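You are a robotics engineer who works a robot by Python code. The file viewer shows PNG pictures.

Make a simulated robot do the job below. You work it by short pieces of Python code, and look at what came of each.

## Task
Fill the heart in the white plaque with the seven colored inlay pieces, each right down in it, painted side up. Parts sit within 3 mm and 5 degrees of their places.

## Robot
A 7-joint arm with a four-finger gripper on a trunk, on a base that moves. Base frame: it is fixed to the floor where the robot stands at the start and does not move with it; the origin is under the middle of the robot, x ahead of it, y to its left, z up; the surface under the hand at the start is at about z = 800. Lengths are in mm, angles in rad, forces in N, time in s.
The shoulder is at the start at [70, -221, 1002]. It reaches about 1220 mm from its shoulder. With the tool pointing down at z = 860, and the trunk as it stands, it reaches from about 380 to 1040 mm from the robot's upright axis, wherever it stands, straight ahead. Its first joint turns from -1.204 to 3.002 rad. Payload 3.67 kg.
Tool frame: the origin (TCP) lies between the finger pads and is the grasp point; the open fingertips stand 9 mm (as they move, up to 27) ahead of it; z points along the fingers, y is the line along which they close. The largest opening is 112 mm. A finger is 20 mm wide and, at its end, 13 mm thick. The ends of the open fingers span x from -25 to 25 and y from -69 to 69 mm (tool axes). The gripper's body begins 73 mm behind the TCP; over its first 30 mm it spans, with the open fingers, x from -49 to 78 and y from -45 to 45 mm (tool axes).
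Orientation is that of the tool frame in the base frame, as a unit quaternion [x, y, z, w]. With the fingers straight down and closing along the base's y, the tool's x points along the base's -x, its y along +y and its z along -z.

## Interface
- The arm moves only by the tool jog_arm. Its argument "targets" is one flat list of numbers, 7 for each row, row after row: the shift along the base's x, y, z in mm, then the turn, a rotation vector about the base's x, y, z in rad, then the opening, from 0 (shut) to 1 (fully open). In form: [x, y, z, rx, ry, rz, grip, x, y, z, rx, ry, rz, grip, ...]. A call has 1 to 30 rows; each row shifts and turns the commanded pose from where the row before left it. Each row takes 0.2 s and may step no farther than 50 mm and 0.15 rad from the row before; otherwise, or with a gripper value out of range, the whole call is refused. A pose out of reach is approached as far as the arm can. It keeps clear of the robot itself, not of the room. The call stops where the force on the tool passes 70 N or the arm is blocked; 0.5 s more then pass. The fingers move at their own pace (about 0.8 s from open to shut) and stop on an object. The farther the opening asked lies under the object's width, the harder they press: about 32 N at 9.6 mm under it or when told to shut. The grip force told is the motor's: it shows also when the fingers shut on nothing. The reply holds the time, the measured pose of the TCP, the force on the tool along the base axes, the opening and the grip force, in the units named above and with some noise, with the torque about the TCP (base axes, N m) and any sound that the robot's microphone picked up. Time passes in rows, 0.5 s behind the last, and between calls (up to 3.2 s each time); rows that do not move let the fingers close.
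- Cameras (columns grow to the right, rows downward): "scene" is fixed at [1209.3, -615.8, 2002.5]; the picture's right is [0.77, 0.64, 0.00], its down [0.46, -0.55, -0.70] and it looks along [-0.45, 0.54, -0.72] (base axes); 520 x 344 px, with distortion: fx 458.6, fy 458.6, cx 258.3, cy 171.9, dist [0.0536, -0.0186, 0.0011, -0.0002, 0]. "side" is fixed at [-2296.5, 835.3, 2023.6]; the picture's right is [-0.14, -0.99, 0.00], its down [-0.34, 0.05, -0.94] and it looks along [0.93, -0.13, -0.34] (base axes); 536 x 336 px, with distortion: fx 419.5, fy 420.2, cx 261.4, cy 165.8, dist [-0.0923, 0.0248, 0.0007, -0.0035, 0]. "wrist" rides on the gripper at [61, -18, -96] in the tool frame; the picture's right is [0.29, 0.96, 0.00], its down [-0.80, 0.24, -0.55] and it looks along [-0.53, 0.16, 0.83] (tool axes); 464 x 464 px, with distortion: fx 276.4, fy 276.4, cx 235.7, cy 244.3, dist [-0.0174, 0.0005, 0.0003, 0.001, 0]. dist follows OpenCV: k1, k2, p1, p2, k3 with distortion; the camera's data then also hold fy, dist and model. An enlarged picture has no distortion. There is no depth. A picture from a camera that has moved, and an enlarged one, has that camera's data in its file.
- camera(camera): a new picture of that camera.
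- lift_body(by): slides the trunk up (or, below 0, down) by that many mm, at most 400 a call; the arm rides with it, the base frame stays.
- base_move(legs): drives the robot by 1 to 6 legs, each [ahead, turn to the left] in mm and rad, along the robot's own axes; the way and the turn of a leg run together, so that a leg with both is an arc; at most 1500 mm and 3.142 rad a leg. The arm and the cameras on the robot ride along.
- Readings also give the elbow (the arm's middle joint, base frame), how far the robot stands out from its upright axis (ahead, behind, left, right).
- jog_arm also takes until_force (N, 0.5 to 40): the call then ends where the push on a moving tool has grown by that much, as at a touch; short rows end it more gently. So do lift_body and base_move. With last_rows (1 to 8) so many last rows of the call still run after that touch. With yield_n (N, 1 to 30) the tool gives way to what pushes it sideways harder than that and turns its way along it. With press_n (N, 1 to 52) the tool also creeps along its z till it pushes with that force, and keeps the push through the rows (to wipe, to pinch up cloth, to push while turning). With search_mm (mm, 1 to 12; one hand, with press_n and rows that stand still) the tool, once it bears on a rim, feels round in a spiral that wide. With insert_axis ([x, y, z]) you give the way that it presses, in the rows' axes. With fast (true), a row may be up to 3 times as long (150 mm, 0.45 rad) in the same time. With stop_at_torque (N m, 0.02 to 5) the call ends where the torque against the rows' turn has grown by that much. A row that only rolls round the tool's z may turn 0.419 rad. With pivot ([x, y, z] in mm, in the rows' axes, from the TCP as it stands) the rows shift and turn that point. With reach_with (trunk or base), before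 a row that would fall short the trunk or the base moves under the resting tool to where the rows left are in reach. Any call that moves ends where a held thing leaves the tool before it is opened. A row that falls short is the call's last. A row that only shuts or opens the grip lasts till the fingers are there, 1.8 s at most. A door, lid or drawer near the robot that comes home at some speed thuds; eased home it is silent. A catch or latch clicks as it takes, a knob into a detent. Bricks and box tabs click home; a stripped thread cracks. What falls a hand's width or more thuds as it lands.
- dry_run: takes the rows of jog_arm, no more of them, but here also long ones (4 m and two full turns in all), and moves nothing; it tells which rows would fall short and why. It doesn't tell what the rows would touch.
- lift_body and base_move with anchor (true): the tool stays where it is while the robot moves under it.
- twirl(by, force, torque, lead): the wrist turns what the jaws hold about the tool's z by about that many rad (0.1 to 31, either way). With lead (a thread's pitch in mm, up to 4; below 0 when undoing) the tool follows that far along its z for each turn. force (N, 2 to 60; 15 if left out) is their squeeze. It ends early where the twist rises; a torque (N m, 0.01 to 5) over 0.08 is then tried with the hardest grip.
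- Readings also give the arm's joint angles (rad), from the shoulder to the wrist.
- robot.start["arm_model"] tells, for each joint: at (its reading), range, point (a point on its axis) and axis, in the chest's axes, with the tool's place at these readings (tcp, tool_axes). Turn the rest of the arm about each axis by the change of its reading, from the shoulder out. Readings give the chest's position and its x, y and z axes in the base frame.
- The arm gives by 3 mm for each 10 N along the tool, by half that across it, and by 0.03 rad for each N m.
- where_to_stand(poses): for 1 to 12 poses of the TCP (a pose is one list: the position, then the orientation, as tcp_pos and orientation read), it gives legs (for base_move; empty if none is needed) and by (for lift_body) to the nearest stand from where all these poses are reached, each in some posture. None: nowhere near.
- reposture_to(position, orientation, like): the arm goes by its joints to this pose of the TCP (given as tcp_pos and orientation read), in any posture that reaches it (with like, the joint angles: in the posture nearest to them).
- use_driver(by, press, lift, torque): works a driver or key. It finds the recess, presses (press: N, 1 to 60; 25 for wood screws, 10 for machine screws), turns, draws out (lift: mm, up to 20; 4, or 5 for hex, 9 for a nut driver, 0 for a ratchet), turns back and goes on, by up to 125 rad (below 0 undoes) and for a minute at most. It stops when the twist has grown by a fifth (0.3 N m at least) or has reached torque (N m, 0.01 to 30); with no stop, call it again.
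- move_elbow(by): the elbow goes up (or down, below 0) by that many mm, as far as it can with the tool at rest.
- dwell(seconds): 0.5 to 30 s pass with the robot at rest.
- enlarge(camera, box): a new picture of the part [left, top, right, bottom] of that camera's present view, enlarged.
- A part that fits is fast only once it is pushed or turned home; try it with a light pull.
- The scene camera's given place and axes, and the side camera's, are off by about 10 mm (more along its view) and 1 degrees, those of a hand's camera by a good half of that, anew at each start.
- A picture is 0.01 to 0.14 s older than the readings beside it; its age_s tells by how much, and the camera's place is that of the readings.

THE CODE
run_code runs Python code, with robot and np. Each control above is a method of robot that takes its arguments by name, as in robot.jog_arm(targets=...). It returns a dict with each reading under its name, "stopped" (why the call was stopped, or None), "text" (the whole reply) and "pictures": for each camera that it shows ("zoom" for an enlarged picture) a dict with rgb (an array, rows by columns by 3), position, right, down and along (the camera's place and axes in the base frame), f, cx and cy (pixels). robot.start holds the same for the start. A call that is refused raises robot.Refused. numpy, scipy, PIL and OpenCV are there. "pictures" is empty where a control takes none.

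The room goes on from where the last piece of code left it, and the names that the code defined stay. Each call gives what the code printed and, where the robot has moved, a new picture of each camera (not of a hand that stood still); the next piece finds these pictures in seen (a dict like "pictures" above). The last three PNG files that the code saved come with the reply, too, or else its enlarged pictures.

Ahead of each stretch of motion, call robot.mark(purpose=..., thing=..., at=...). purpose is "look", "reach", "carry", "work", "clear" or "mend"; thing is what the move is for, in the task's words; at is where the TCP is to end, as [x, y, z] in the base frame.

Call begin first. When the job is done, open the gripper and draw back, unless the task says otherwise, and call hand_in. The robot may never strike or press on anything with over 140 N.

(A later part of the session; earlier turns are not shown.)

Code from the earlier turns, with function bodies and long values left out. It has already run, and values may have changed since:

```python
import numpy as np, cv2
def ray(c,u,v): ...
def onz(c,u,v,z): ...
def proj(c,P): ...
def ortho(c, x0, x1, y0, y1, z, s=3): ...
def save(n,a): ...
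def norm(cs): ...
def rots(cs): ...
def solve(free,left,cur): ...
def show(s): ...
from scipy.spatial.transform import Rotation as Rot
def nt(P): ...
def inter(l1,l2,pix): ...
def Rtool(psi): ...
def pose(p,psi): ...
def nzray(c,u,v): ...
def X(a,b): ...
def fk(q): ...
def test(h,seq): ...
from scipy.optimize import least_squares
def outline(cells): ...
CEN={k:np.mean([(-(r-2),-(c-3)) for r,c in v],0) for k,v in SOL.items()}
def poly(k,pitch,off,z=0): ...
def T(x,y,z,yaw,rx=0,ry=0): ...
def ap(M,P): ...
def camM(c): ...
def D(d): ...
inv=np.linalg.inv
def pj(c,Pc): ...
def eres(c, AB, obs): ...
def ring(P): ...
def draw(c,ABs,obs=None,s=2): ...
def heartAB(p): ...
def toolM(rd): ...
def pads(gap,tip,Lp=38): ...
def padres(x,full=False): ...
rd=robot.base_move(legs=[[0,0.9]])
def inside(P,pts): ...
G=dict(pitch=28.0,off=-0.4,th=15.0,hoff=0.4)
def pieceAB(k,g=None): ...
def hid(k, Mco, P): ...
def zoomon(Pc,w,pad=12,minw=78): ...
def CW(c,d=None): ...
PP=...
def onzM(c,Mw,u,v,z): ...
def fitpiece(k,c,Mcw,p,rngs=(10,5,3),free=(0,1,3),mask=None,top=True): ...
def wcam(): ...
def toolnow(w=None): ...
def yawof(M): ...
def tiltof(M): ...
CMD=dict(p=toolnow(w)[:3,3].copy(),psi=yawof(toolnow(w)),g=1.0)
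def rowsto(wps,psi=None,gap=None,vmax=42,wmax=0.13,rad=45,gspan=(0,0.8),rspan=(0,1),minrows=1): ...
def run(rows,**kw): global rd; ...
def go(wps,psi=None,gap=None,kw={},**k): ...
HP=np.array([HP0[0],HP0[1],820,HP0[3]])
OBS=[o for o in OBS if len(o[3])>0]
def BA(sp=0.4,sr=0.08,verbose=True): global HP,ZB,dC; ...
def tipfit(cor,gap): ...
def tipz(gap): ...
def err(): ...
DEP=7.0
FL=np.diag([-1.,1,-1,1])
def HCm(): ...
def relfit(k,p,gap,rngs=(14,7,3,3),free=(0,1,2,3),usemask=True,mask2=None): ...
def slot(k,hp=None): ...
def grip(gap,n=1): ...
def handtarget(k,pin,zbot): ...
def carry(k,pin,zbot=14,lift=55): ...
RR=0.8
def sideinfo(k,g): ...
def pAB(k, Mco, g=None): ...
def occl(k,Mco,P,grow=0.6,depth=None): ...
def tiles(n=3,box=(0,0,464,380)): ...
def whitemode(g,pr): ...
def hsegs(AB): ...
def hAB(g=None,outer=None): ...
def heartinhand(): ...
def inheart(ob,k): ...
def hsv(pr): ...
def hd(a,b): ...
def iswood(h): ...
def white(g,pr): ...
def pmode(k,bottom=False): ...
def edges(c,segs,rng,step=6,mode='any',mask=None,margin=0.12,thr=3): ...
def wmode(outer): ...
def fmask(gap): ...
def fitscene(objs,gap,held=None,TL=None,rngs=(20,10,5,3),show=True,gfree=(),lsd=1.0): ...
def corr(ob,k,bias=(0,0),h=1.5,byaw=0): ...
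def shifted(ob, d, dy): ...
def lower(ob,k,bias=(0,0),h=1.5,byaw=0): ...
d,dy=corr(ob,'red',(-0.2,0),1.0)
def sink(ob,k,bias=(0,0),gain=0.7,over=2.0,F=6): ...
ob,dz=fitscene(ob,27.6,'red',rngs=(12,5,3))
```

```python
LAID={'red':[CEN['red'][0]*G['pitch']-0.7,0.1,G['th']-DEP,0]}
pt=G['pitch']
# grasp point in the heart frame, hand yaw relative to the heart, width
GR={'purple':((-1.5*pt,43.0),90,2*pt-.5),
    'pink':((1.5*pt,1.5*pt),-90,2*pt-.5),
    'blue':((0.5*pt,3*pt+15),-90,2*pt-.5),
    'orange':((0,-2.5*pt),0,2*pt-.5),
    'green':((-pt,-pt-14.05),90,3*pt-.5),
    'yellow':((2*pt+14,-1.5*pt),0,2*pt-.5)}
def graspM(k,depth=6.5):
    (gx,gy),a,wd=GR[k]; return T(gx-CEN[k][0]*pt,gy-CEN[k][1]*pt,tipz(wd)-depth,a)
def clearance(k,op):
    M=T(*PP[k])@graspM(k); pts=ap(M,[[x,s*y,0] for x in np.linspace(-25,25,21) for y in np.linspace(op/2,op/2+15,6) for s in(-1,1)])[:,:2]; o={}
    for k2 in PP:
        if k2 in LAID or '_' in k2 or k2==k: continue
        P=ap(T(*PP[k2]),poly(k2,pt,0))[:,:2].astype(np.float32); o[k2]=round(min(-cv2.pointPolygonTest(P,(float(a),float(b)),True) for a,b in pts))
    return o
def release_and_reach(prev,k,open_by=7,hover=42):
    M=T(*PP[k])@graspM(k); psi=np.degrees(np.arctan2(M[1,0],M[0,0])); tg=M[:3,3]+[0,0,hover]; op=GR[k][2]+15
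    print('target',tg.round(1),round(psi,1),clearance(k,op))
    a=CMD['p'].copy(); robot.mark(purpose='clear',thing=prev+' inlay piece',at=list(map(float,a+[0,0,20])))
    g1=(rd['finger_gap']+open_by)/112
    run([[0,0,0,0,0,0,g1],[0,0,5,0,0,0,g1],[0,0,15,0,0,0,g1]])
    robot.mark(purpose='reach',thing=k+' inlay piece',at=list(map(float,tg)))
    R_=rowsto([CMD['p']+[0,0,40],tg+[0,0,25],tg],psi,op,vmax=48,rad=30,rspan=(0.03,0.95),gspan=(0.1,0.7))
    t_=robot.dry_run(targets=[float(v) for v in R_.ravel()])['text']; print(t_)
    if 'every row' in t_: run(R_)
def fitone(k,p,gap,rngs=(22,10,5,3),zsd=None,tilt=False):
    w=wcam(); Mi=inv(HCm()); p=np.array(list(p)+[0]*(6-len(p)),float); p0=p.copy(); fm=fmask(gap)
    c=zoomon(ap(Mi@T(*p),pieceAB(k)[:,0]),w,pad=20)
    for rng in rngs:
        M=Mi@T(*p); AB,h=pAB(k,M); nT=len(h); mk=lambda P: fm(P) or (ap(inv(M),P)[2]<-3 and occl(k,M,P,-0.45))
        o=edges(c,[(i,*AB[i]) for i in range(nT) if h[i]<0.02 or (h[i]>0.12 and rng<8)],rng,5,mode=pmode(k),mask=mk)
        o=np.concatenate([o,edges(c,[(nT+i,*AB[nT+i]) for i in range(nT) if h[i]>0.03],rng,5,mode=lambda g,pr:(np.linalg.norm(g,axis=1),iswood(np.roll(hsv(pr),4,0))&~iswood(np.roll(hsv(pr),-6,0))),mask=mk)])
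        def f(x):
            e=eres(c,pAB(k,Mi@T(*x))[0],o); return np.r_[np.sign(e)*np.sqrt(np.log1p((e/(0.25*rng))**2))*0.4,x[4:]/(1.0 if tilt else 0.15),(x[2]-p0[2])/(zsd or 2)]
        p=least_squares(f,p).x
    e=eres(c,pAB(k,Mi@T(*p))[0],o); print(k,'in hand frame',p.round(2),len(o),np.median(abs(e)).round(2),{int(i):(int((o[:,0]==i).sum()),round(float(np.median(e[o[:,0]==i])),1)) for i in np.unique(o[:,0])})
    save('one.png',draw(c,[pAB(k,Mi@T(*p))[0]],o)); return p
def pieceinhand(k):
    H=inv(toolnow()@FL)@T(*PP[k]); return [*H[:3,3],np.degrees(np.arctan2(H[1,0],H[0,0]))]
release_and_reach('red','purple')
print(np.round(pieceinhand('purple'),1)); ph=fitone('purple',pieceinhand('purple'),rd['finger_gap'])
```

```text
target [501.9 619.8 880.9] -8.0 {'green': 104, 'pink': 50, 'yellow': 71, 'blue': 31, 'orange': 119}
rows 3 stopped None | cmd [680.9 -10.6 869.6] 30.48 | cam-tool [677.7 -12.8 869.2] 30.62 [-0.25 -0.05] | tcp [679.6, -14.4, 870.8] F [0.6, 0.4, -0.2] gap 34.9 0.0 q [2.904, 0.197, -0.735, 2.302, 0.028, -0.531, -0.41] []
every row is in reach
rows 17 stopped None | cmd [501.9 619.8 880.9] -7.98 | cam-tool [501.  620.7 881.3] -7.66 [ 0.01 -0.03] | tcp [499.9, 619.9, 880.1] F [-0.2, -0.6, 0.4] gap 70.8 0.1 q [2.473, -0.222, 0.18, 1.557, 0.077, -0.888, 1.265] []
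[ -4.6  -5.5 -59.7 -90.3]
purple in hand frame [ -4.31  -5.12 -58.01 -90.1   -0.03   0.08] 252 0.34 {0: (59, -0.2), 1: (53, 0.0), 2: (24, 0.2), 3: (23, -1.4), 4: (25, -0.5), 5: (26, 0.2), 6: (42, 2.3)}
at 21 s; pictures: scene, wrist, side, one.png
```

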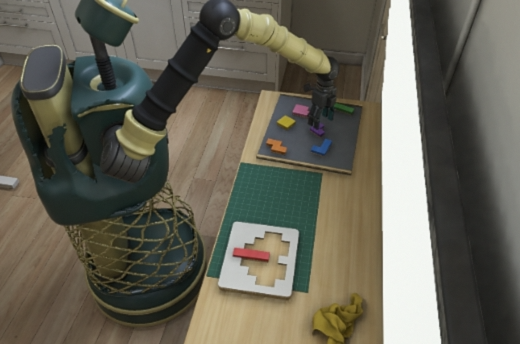

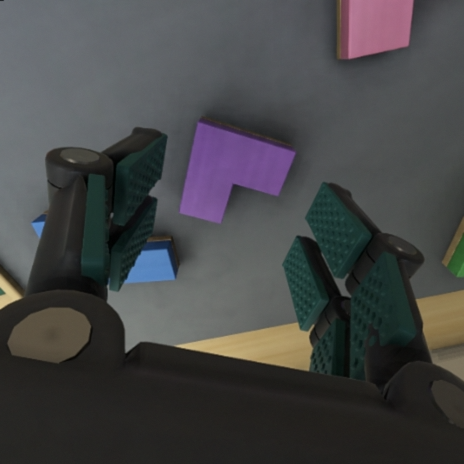

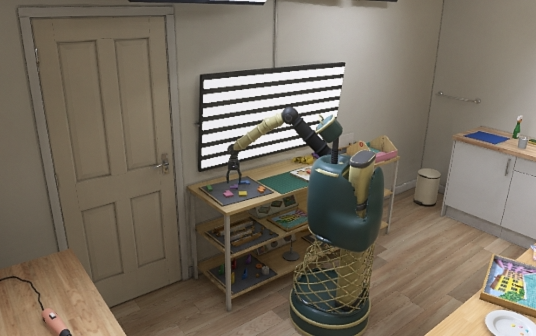

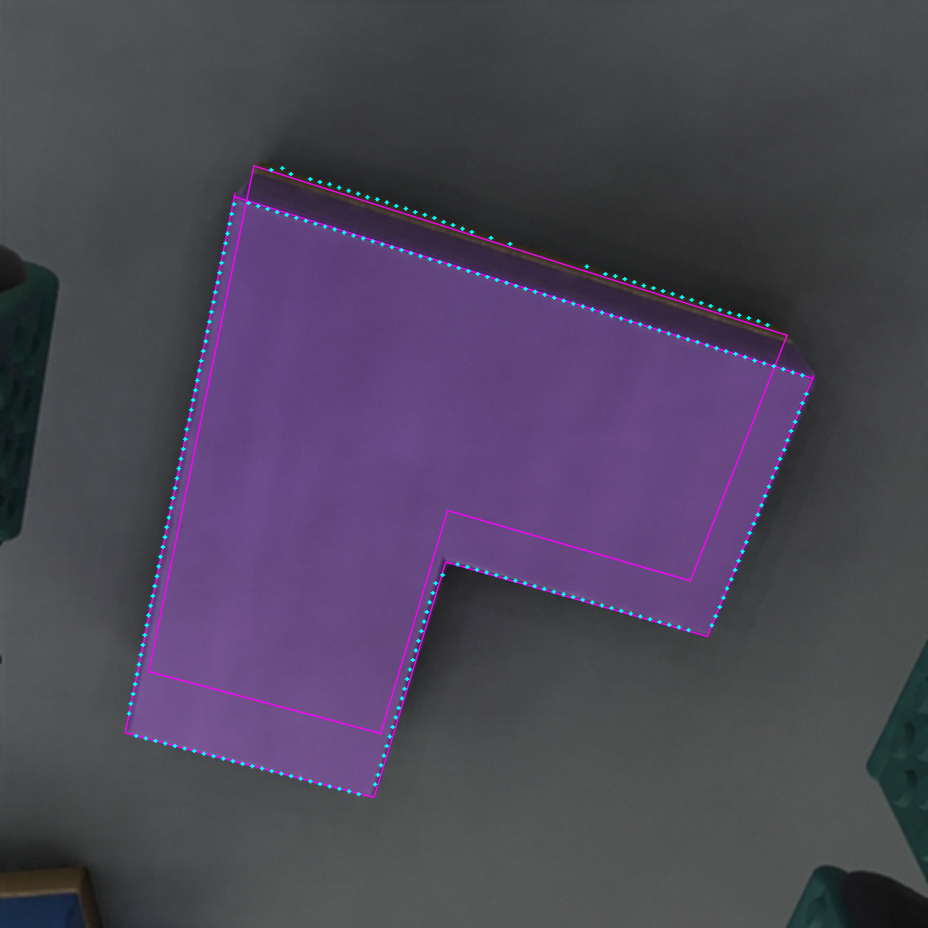

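```python
a=robot.enlarge(camera='wrist',box=[325,0,403,78])['pictures']['zoom']; b=robot.enlarge(camera='wrist',box=[112,220,190,298])['pictures']['zoom']; c_=robot.enlarge(camera='wrist',box=[386,212,464,290])['pictures']['zoom']
br=lambda im:np.clip(255*(im/255.)**0.6,0,255).astype(np.uint8)
save('a.png',br(np.hstack([draw(a,[]),draw(b,[]),draw(c_,[])])))
def pAB(k,Mco,g=None):
    g=g or G; r=g.get('r',RR); AB,N,d=sideinfo(k,g); c0=inv(Mco)[:3,3]
    h=((c0-AB[:,0])*N).sum(1); th_=np.arctan2(-h,c0[2]); ph=np.where(h>0,np.pi/4,th_)
    z=np.array([0,0,1.]); top=AB+(N*(r*np.cos(ph)-r)[:,None]+z*(r*np.sin(ph)-r)[:,None])[:,None]
    bot=AB+(N*(g['boff']-g['off'])+z*(-g['th']))[:,None]
    return ap(Mco,np.concatenate([top,bot])),h/c0[2]
G['boff']=-0.1
bmode=lambda g,pr:(np.linalg.norm(g,axis=1),iswood(np.roll(hsv(pr),4,0))&~iswood(np.roll(hsv(pr),-6,0)))
DS=[]
cz=zoomon(ap(inv(HCm())@T(*ph),pieceAB('purple')[:,0]),wcam(),pad=20)
for k,c,Mi,p in [(k.split('_')[0],c,inv(CW(c)),PP[k]) for v,k,c,o in OBS if k!='heart' and not(v==2 and k in('purple','pink'))]+[('purple',cz,inv(HCm()),ph[:4])]:
    M=Mi@T(*p); AB,h=pAB(k,M); nT=len(h); mk=lambda P: ap(inv(M),P)[2]<-3 and occl(k,M,P,-0.45)
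    o=np.concatenate([edges(c,[(i,*AB[i]) for i in range(nT) if h[i]<-0.01 or h[i]>0.15],5,5,mode=pmode(k),mask=mk),edges(c,[(nT+i,*AB[nT+i]) for i in range(nT) if h[i]>0.04],5,5,mode=bmode,mask=mk)])
    DS.append((k,c,Mi,np.array(p[:4]),o))
def f(x,raw=False):
    g=dict(G,off=x[0],r=x[1],boff=x[2],th=x[3]); r=[]
    for i,(k,c,Mi,p,o) in enumerate(DS):
        e=eres(c,pAB(k,Mi@T(*(p+x[4+4*i:8+4*i])),g)[0],o); r.append(e if raw else np.sign(e)*np.sqrt(np.log1p((e/.5)**2)))
    return r if raw else np.concatenate(r+[x[6::4]/1.0])
r=least_squares(f,np.r_[-.3,.8,-.1,16.3,np.zeros(4*len(DS))]); print(r.x[:4].round(2),r.x[6::4].round(1))
for (k,c,Mi,p,o),e in zip(DS,f(r.x,True)): print(k,{int(i):round(float(np.median(e[o[:,0]==i])),1) for i in np.unique(o[:,0])})
```

```text
[-0.35  0.27 -0.19 16.94] [ 1.4  0.4 -0.2 -0.4 -1.1 -0.1  0.9 -0.1  0.6 -0.1]
green {0: 0.0, 1: -1.3, 2: 0.2, 3: -0.4, 4: 0.1, 7: -0.1}
pink {0: 0.0, 1: -0.1, 2: -0.0, 3: 0.0, 5: -0.0, 11: 0.0}
yellow {1: 0.1, 2: -0.1, 3: 0.2, 4: -0.1, 7: -0.1}
purple {0: -0.0, 1: 0.1, 2: 0.0, 3: -0.0, 4: -0.0, 5: 0.1, 7: -0.1}
blue {0: -0.3, 1: -0.4, 2: -0.1, 3: 0.3, 4: -0.1, 5: 0.1, 7: 0.1, 9: 0.9, 10: -0.1}
orange {0: -0.2, 1: 0.3, 3: 0.5, 4: -0.4, 5: 0.2, 6: -0.4, 7: 0.5, 8: -0.4, 10: -0.3}
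red {0: 0.2, 1: -1.4, 2: 0.1, 3: 0.0, 6: 0.2, 7: -0.2}
red {1: -0.3, 2: 0.2, 3: 0.1, 4: 0.2, 7: -0.2}
blue {0: 0.0, 1: -0.1, 3: 0.3, 4: 0.0, 5: 0.1, 11: -0.1}
purple {0: -0.9, 1: -0.0, 2: 0.1, 3: -0.7, 4: -0.8, 5: 0.2, 6: 0.7}
at 21 s; pictures: none, as the robot has not moved
```

View /workdir/runs/start0/a.png

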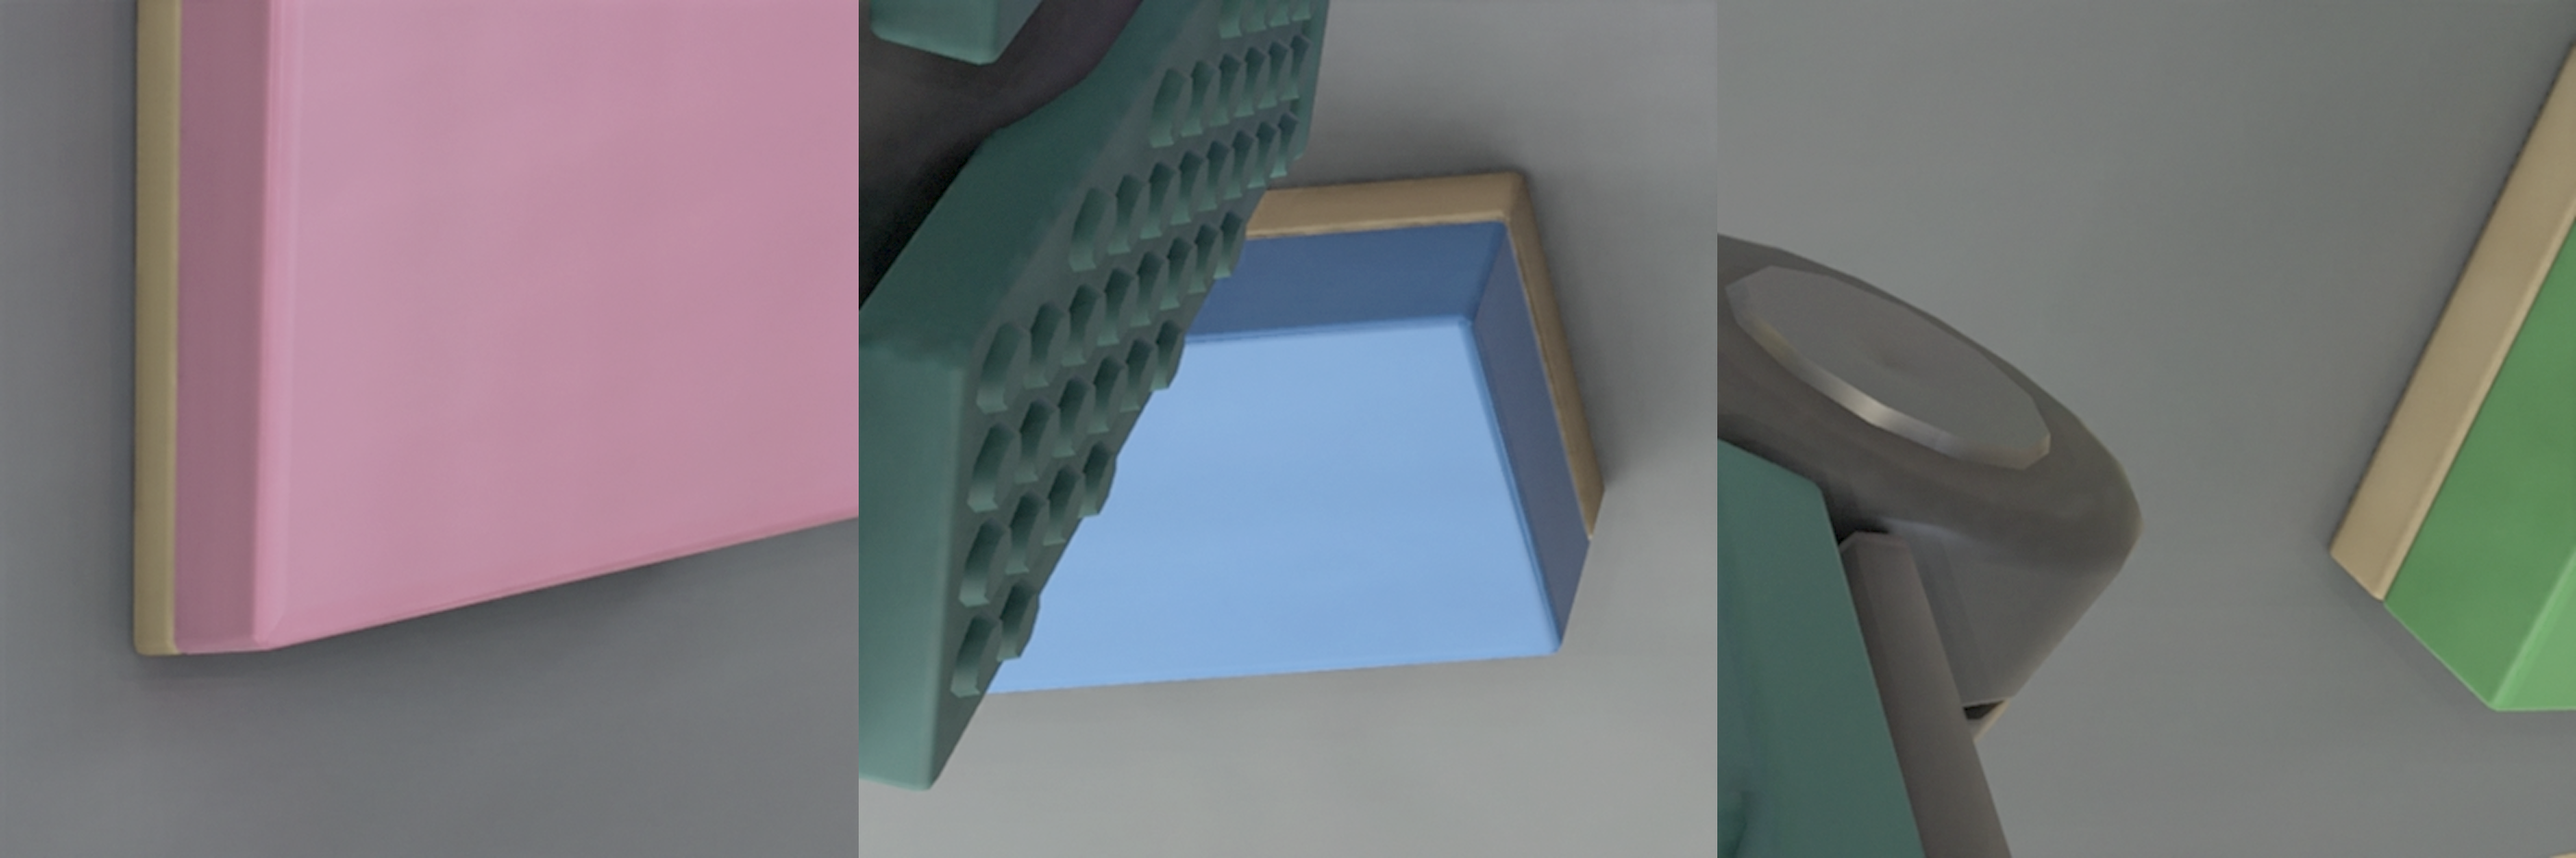

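```python
G.update(off=-0.38,r=0.5,boff=-0.25,th=16.9); LAID['red'][2]=G['th']-DEP
YC=-0.7  # fingers' middle in my hand frame
def descend_grip(k,ph,depth=7.0):
    M=T(*ph[:4])@graspM(k,depth)@T(0,-YC,0,0); dy=np.degrees(np.arctan2(M[1,0],M[0,0])); d=Rot.from_euler('z',CMD['psi'],degrees=True).apply(M[:3,3]); print('move',d.round(2),round(dy,2))
    tg=CMD['p']+d; robot.mark(purpose='reach',thing=k+' inlay piece',at=list(map(float,tg)))
    wd=GR[k][2]; g1=(wd+11)/112; a=np.radians(dy)
    run([[d[0]*.6,d[1]*.6,d[2]*.35,0,0,a*.6,g1],[d[0]*.4,d[1]*.4,d[2]*.4,0,0,a*.4,g1],[0,0,d[2]*.2,0,0,0,g1],[0,0,d[2]*.05,0,0,0,g1],[0,0,0,0,0,0,(wd-11)/112]])
    Hh=inv(graspM(k,depth)@T(0,-YC,0,0))
    return fitone(k,[*Hh[:3,3],-GR[k][1]],rd['finger_gap'],rngs=(14,7,4,3),tilt=True)
ph=fitone('purple',ph,70.8,rngs=(5,3))
pin=descend_grip('purple',ph)
```

```text
purple in hand frame [ -4.43  -5.18 -57.7  -90.15  -0.02   0.12] 253 0.32 {0: (59, -0.4), 1: (53, -0.1), 2: (24, 0.1), 3: (23, -0.8), 4: (25, -0.4), 5: (26, 0.2), 6: (43, 0.7)}
move [  1.14   0.03 -40.96] -0.15
rows 5 stopped None | cmd [503.  619.8 840. ] -8.13 | cam-tool [501.9 619.8 839.5] -8.08 [-0.09  0.07] | tcp [501.3, 619.8, 839.7] F [0.3, -0.3, 0.0] gap 55.3 30.8 q [2.424, -0.23, 0.168, 1.569, 0.084, -0.829, 1.265] []
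purple in hand frame [ -5.93  -5.32 -15.51 -89.88  -1.16   0.9 ] 262 0.32 {0: (64, -0.1), 1: (43, -0.7), 2: (22, 0.4), 3: (22, -0.8), 4: (27, -0.2), 5: (27, 0.1), 6: (57, 0.2)}
at 23 s; pictures: scene, wrist, side, one.png
```

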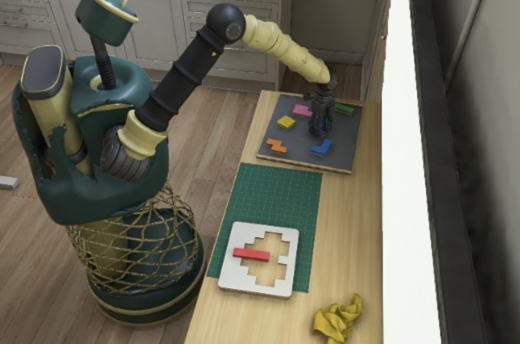

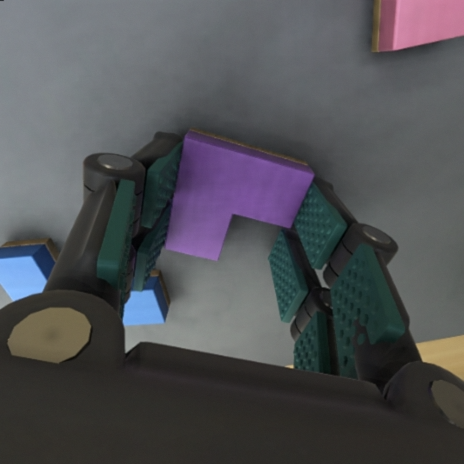

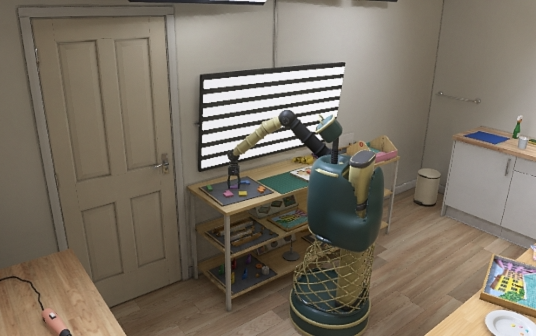

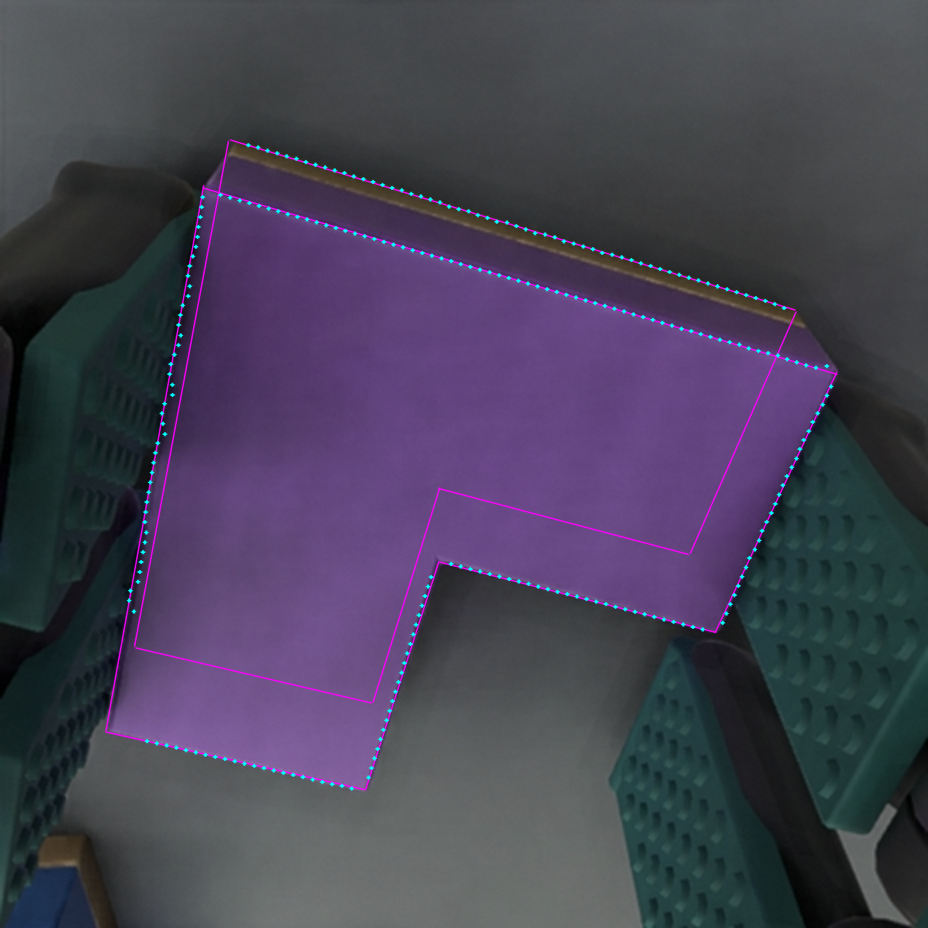

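```python
pin=fitone('purple',pin[:4],55.3,rngs=(4,3))
def carry(k,pin,zbot=14.5,lift=55):
    tg,psi=handtarget(k,pin,zbot); a=CMD['p'].copy()
    robot.mark(purpose='carry',thing=k+' inlay piece',at=list(map(float,tg)))
    R_=rowsto([a+[0,0,lift],tg+[0,0,30],tg],psi,None,vmax=48,rad=35,rspan=(0.05,0.93))
    l=R_[-1].copy(); R_[-1,:6]*=0.75; l[:6]*=0.25; R_=np.vstack([R_,l])
    t_=robot.dry_run(targets=[float(v) for v in R_.ravel()])['text']; print(t_)
    if 'every row' in t_: run(R_)
carry('purple',pin)
def look(k,pin,h0=None,rngs=(24,12,6,3),**kw):
    o={'heart':heartinhand() if h0 is None else h0,k:[*pin[:4],0,0]}; o.update(LAID)
    ob,dz=fitscene(o,rd['finger_gap'],k,rngs=rngs,**kw); inheart(ob,k); return ob
print(np.round(heartinhand(),1)); ob=look('purple',pin)
```

```text
purple in hand frame [ -5.92  -5.41 -15.74 -89.76  -0.04   0.16] 260 0.58 {0: (64, -0.8), 1: (43, -0.9), 2: (22, 0.3), 3: (22, -0.7), 4: (27, -0.4), 5: (27, 0.0), 6: (55, 0.8)}
every row is in reach
rows 23 stopped None | cmd [655.4  24.2 865.5] 120.13 | cam-tool [653.9  24.6 865.3] 120.16 [-0.08 -0.04] | tcp [653.2, 24.7, 865.3] F [-0.2, -0.2, 0.6] gap 55.3 31.3 q [2.913, 0.183, -0.637, 2.344, -0.023, -0.508, -1.834] []
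[-44.3 -44.1 -47.  -89.8   0.    0. ]
heart [-44.2  -46.39 -45.94 -89.73  -0.35   0.02] n 243 med 0.15  
purple [ -5.79  -5.2  -15.88 -89.42  -0.08   0.43] n 219 med 0.47  {0: (53, -0.4), 1: (36, -0.6), 2: (19, 0.2), 3: (19, -0.3), 4: (22, -0.2), 5: (23, 0.1), 6: (47, 1.4)}
red [-42.77   0.18   9.9   -0.02] n 252 med 0.28 ('dev', array([-0.62,  0.18])) {0: (104, 0.3), 1: (29, -0.1), 2: (94, 0.8), 3: (25, -0.1)}
dz 0.55 {}
purple bottom centre in heart frame: dev [-3.44  1.01] height 13.43 rot [-0.41  0.27  0.31]
at 28 s; pictures: scene, wrist, side, one.png, fit.png
```

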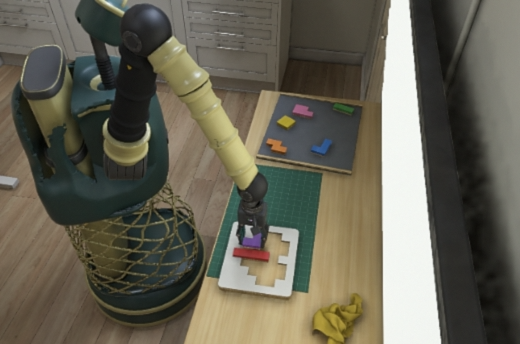

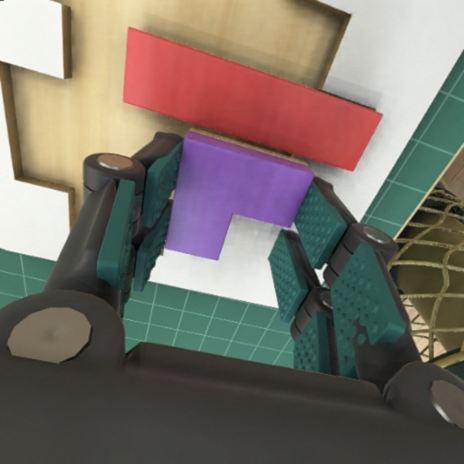

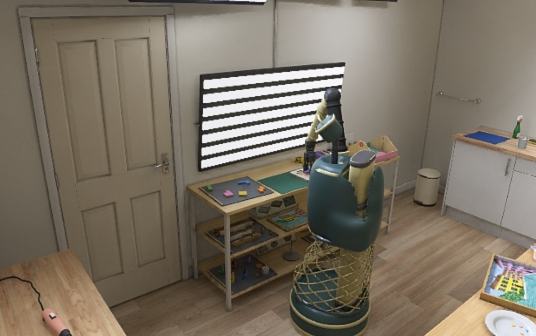

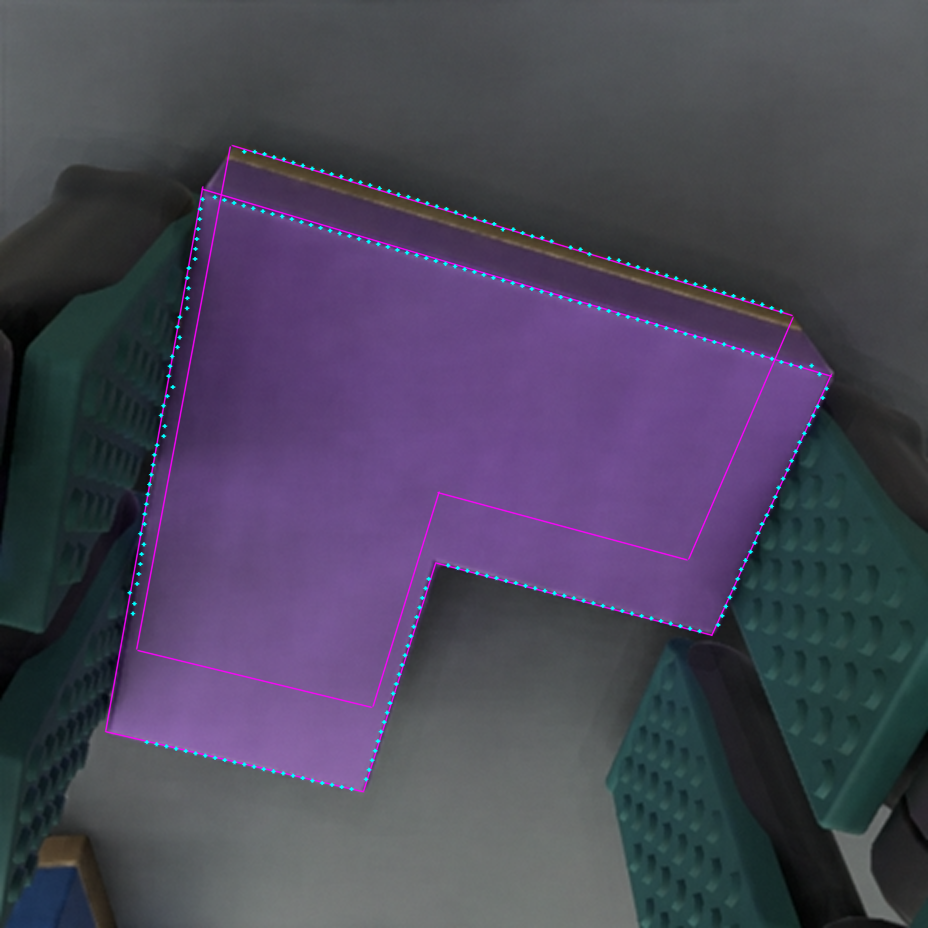

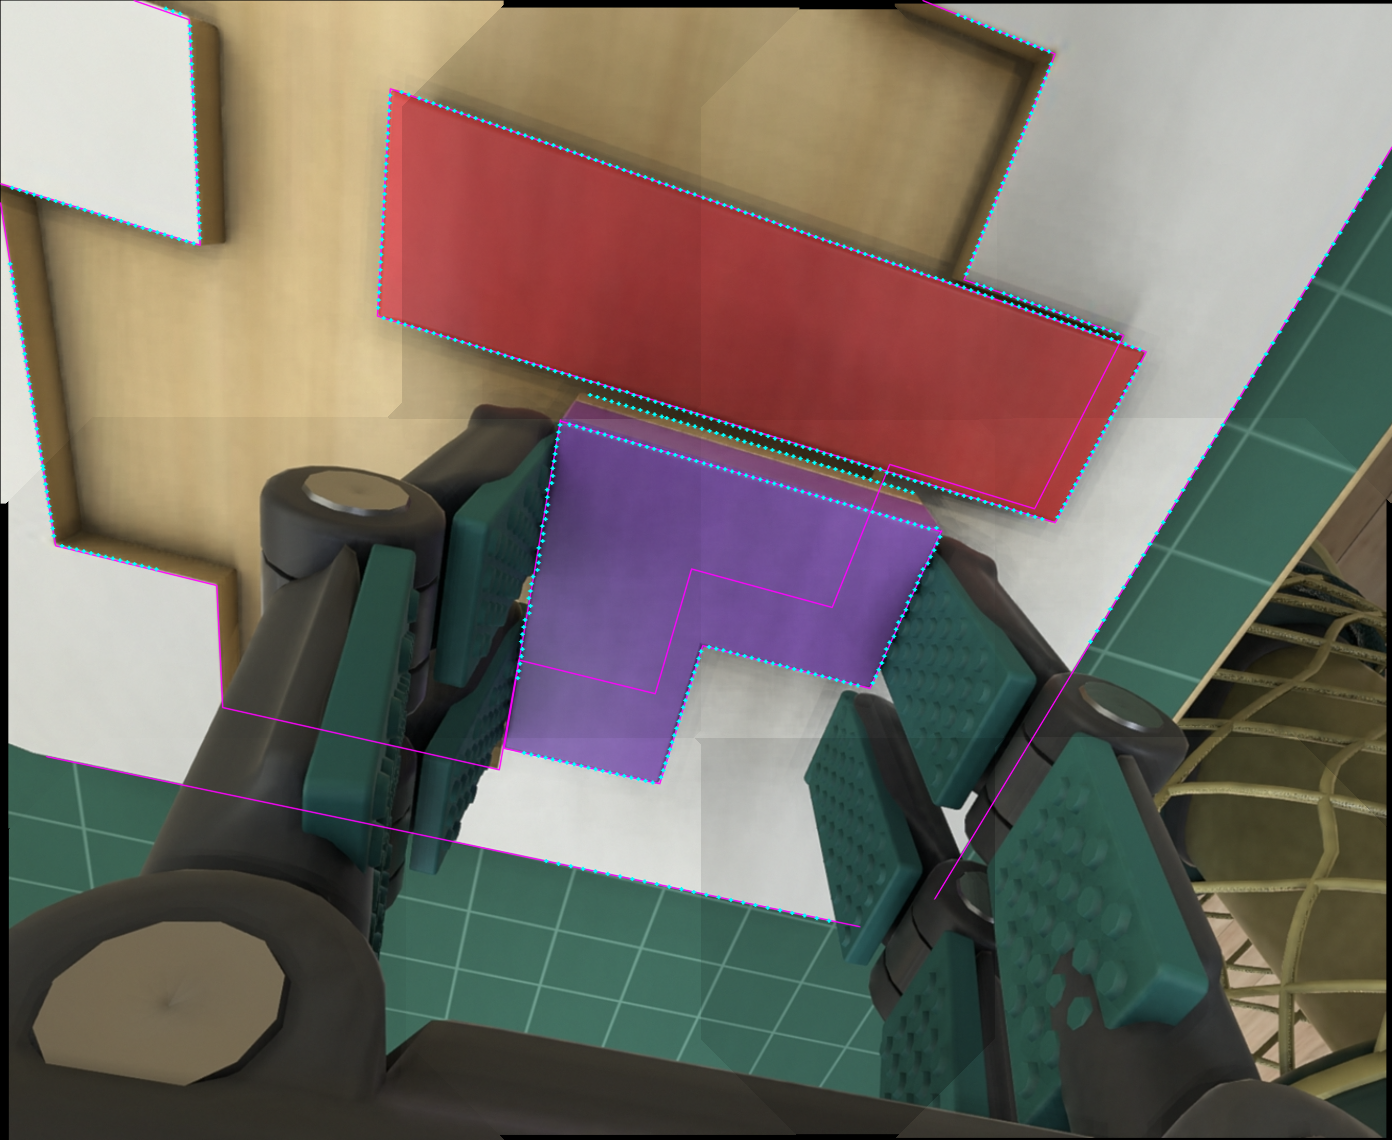

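```python
def lower(ob,k,bias=(0,0),h=1.5,byaw=0,F=5):
    d,dy=corr(ob,k,bias,h,byaw); print('move',d.round(2),round(dy,2)); a=np.radians(dy); g=CMD['g']
    n_=max(1,int(np.ceil(abs(d[2]*.85)/4)))
    run([[d[0]*.7,d[1]*.7,d[2]*.05,0,0,a*.7,g],[d[0]*.3,d[1]*.3,d[2]*.1,0,0,a*.3,g]]+[[0,0,d[2]*.85/n_,0,0,0,g]]*n_,until_force=F)
    return shifted(ob,d,dy)
def upd(ob):
    for k in LAID: LAID[k]=list(ob[k][:4])
upd(ob)
robot.mark(purpose='carry',thing='purple inlay piece',at=[657,25,845])
ob=lower(ob,'purple',(0.1,0.6),1.6)
ob=look('purple',ob['purple'],ob['heart'],rngs=(14,6,3))
```

```text
purple bottom centre in heart frame: dev [-3.44  1.01] height 13.43 rot [-0.41  0.27  0.31]
move [  3.27   1.47 -11.83] -0.31
rows 5 stopped None | cmd [658.6  25.6 853.7] 119.82 | cam-tool [656.1  24.6 852.1] 120.22 [-0.14  0.05] | tcp [655.9, 24.2, 851.9] F [0.1, 0.5, 0.3] gap 55.3 30.6 q [2.889, 0.204, -0.634, 2.342, -0.026, -0.478, -1.833] []
heart [-42.47 -43.12 -32.68 -89.73  -0.32   0.03] n 195 med 0.19  
purple [ -5.62  -5.17 -16.3  -89.3    0.01   0.04] n 173 med 0.39  {0: (53, -0.1), 1: (37, -0.9), 2: (19, 0.0), 3: (19, -0.6), 4: (22, -0.0), 5: (23, 0.1)}
red [-42.75  -0.3    9.9   -0.04] n 108 med 0.13 ('dev', array([-0.61, -0.3 ])) {1: (31, 0.1), 2: (50, -0.1), 3: (27, 0.1)}
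dz 0.45 {}
purple bottom centre in heart frame: dev [-0.31 -0.44] height -0.29 rot [-0.01  0.32  0.43]
at 30 s; pictures: scene, wrist, side, fit.png
```

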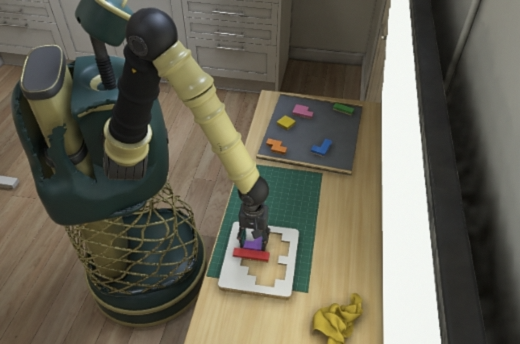

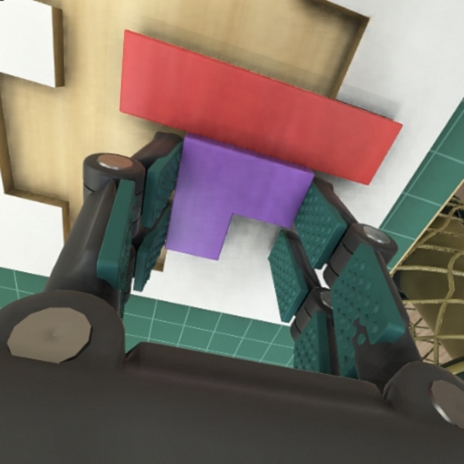

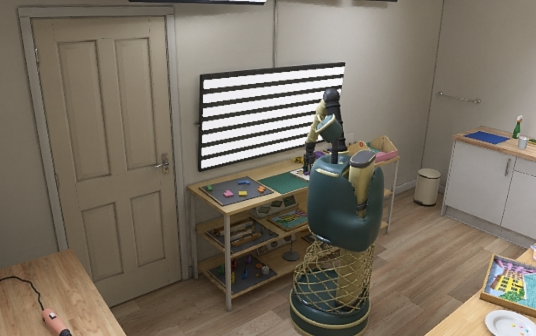

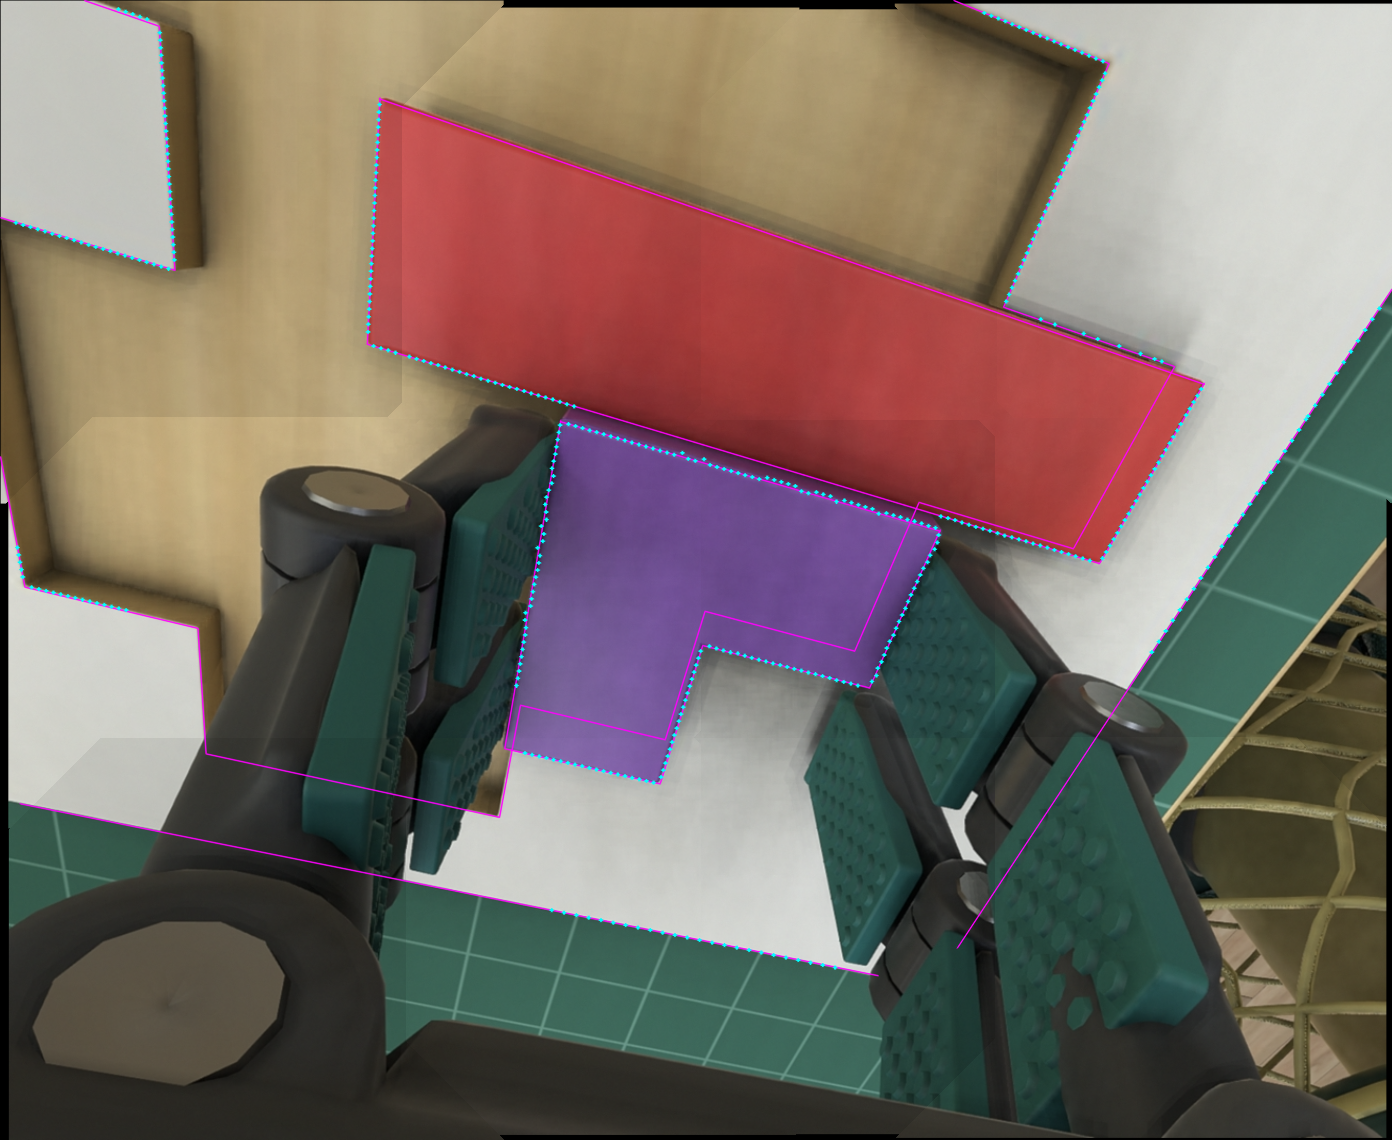

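```python
upd(ob)
def sink(ob,k,bias=(0,0),gain=0.8,over=2.5,F=6,byaw=0,spread=False):
    d,dy=corr(ob,k,bias,-DEP,byaw); n_=int(np.ceil((abs(d[2])+over)/2.5)); R_=np.zeros((n_,7)); R_[:,6]=CMD['g']; R_[:,2]=(d[2]-over)/n_
    wv=np.zeros(n_); wv[:(n_-1 if spread else 1)]=1; wv/=wv.sum()
    R_[:,:2]=wv[:,None]*d[:2]*gain; R_[:,5]=wv*np.radians(dy)*gain
    z0=toolnow()[2,3]; run(R_,until_force=F); went=toolnow()[2,3]-z0; print('expected',d[2].round(1),'went',went.round(1),rd['torque'])
    if abs(went-d[2])>2.5: d[2]=went
    return shifted(ob,d,dy*gain)
ob=sink(ob,'purple',(-0.3,0.4),spread=True)
ob=look('purple',ob['purple'],ob['heart'],rngs=(14,6,3))
```

```text
purple bottom centre in heart frame: dev [-0.31 -0.44] height -0.29 rot [-0.01  0.32  0.43]
rows 4 stopped stopped in row 4: the force on the tool changed by as much as was asked; the commanded pose now lies on the row's line, as far along as the tool got | cmd [656.1  24.6 847.6] 119.69 | cam-tool [656.1  24.6 847.6] 119.69 [-0.03  0.16] | tcp [656.6, 25.2, 847.2] F [0.6, -1.9, 3.5] gap 55.3 31.2 q [2.878, 0.204, -0.634, 2.342, -0.012, -0.471, -1.836] []
expected -6.7 went -4.5 [-0.19, 0.04, 0.03]
heart [-42.68 -43.55 -28.15 -89.25  -0.38   0.16] n 171 med 0.14  
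purple [ -5.57  -5.15 -16.41 -89.31   0.02   0.  ] n 172 med 0.19  {0: (53, -0.0), 1: (37, -0.7), 2: (19, 0.1), 3: (19, -0.5), 4: (22, -0.0), 5: (22, 0.1)}
red [-42.76  -0.65   9.9   -0.03] n 289 med 0.29 ('dev', array([-0.61, -0.65])) {0: (121, 0.3), 1: (33, -0.1), 2: (106, 0.4), 3: (29, -0.2)}
dz 0.46 {}
purple bottom centre in heart frame: dev [-0.48  0.17] height -4.81 rot [ 0.16  0.39 -0.07]
at 31 s; pictures: scene, wrist, side, fit.png
```

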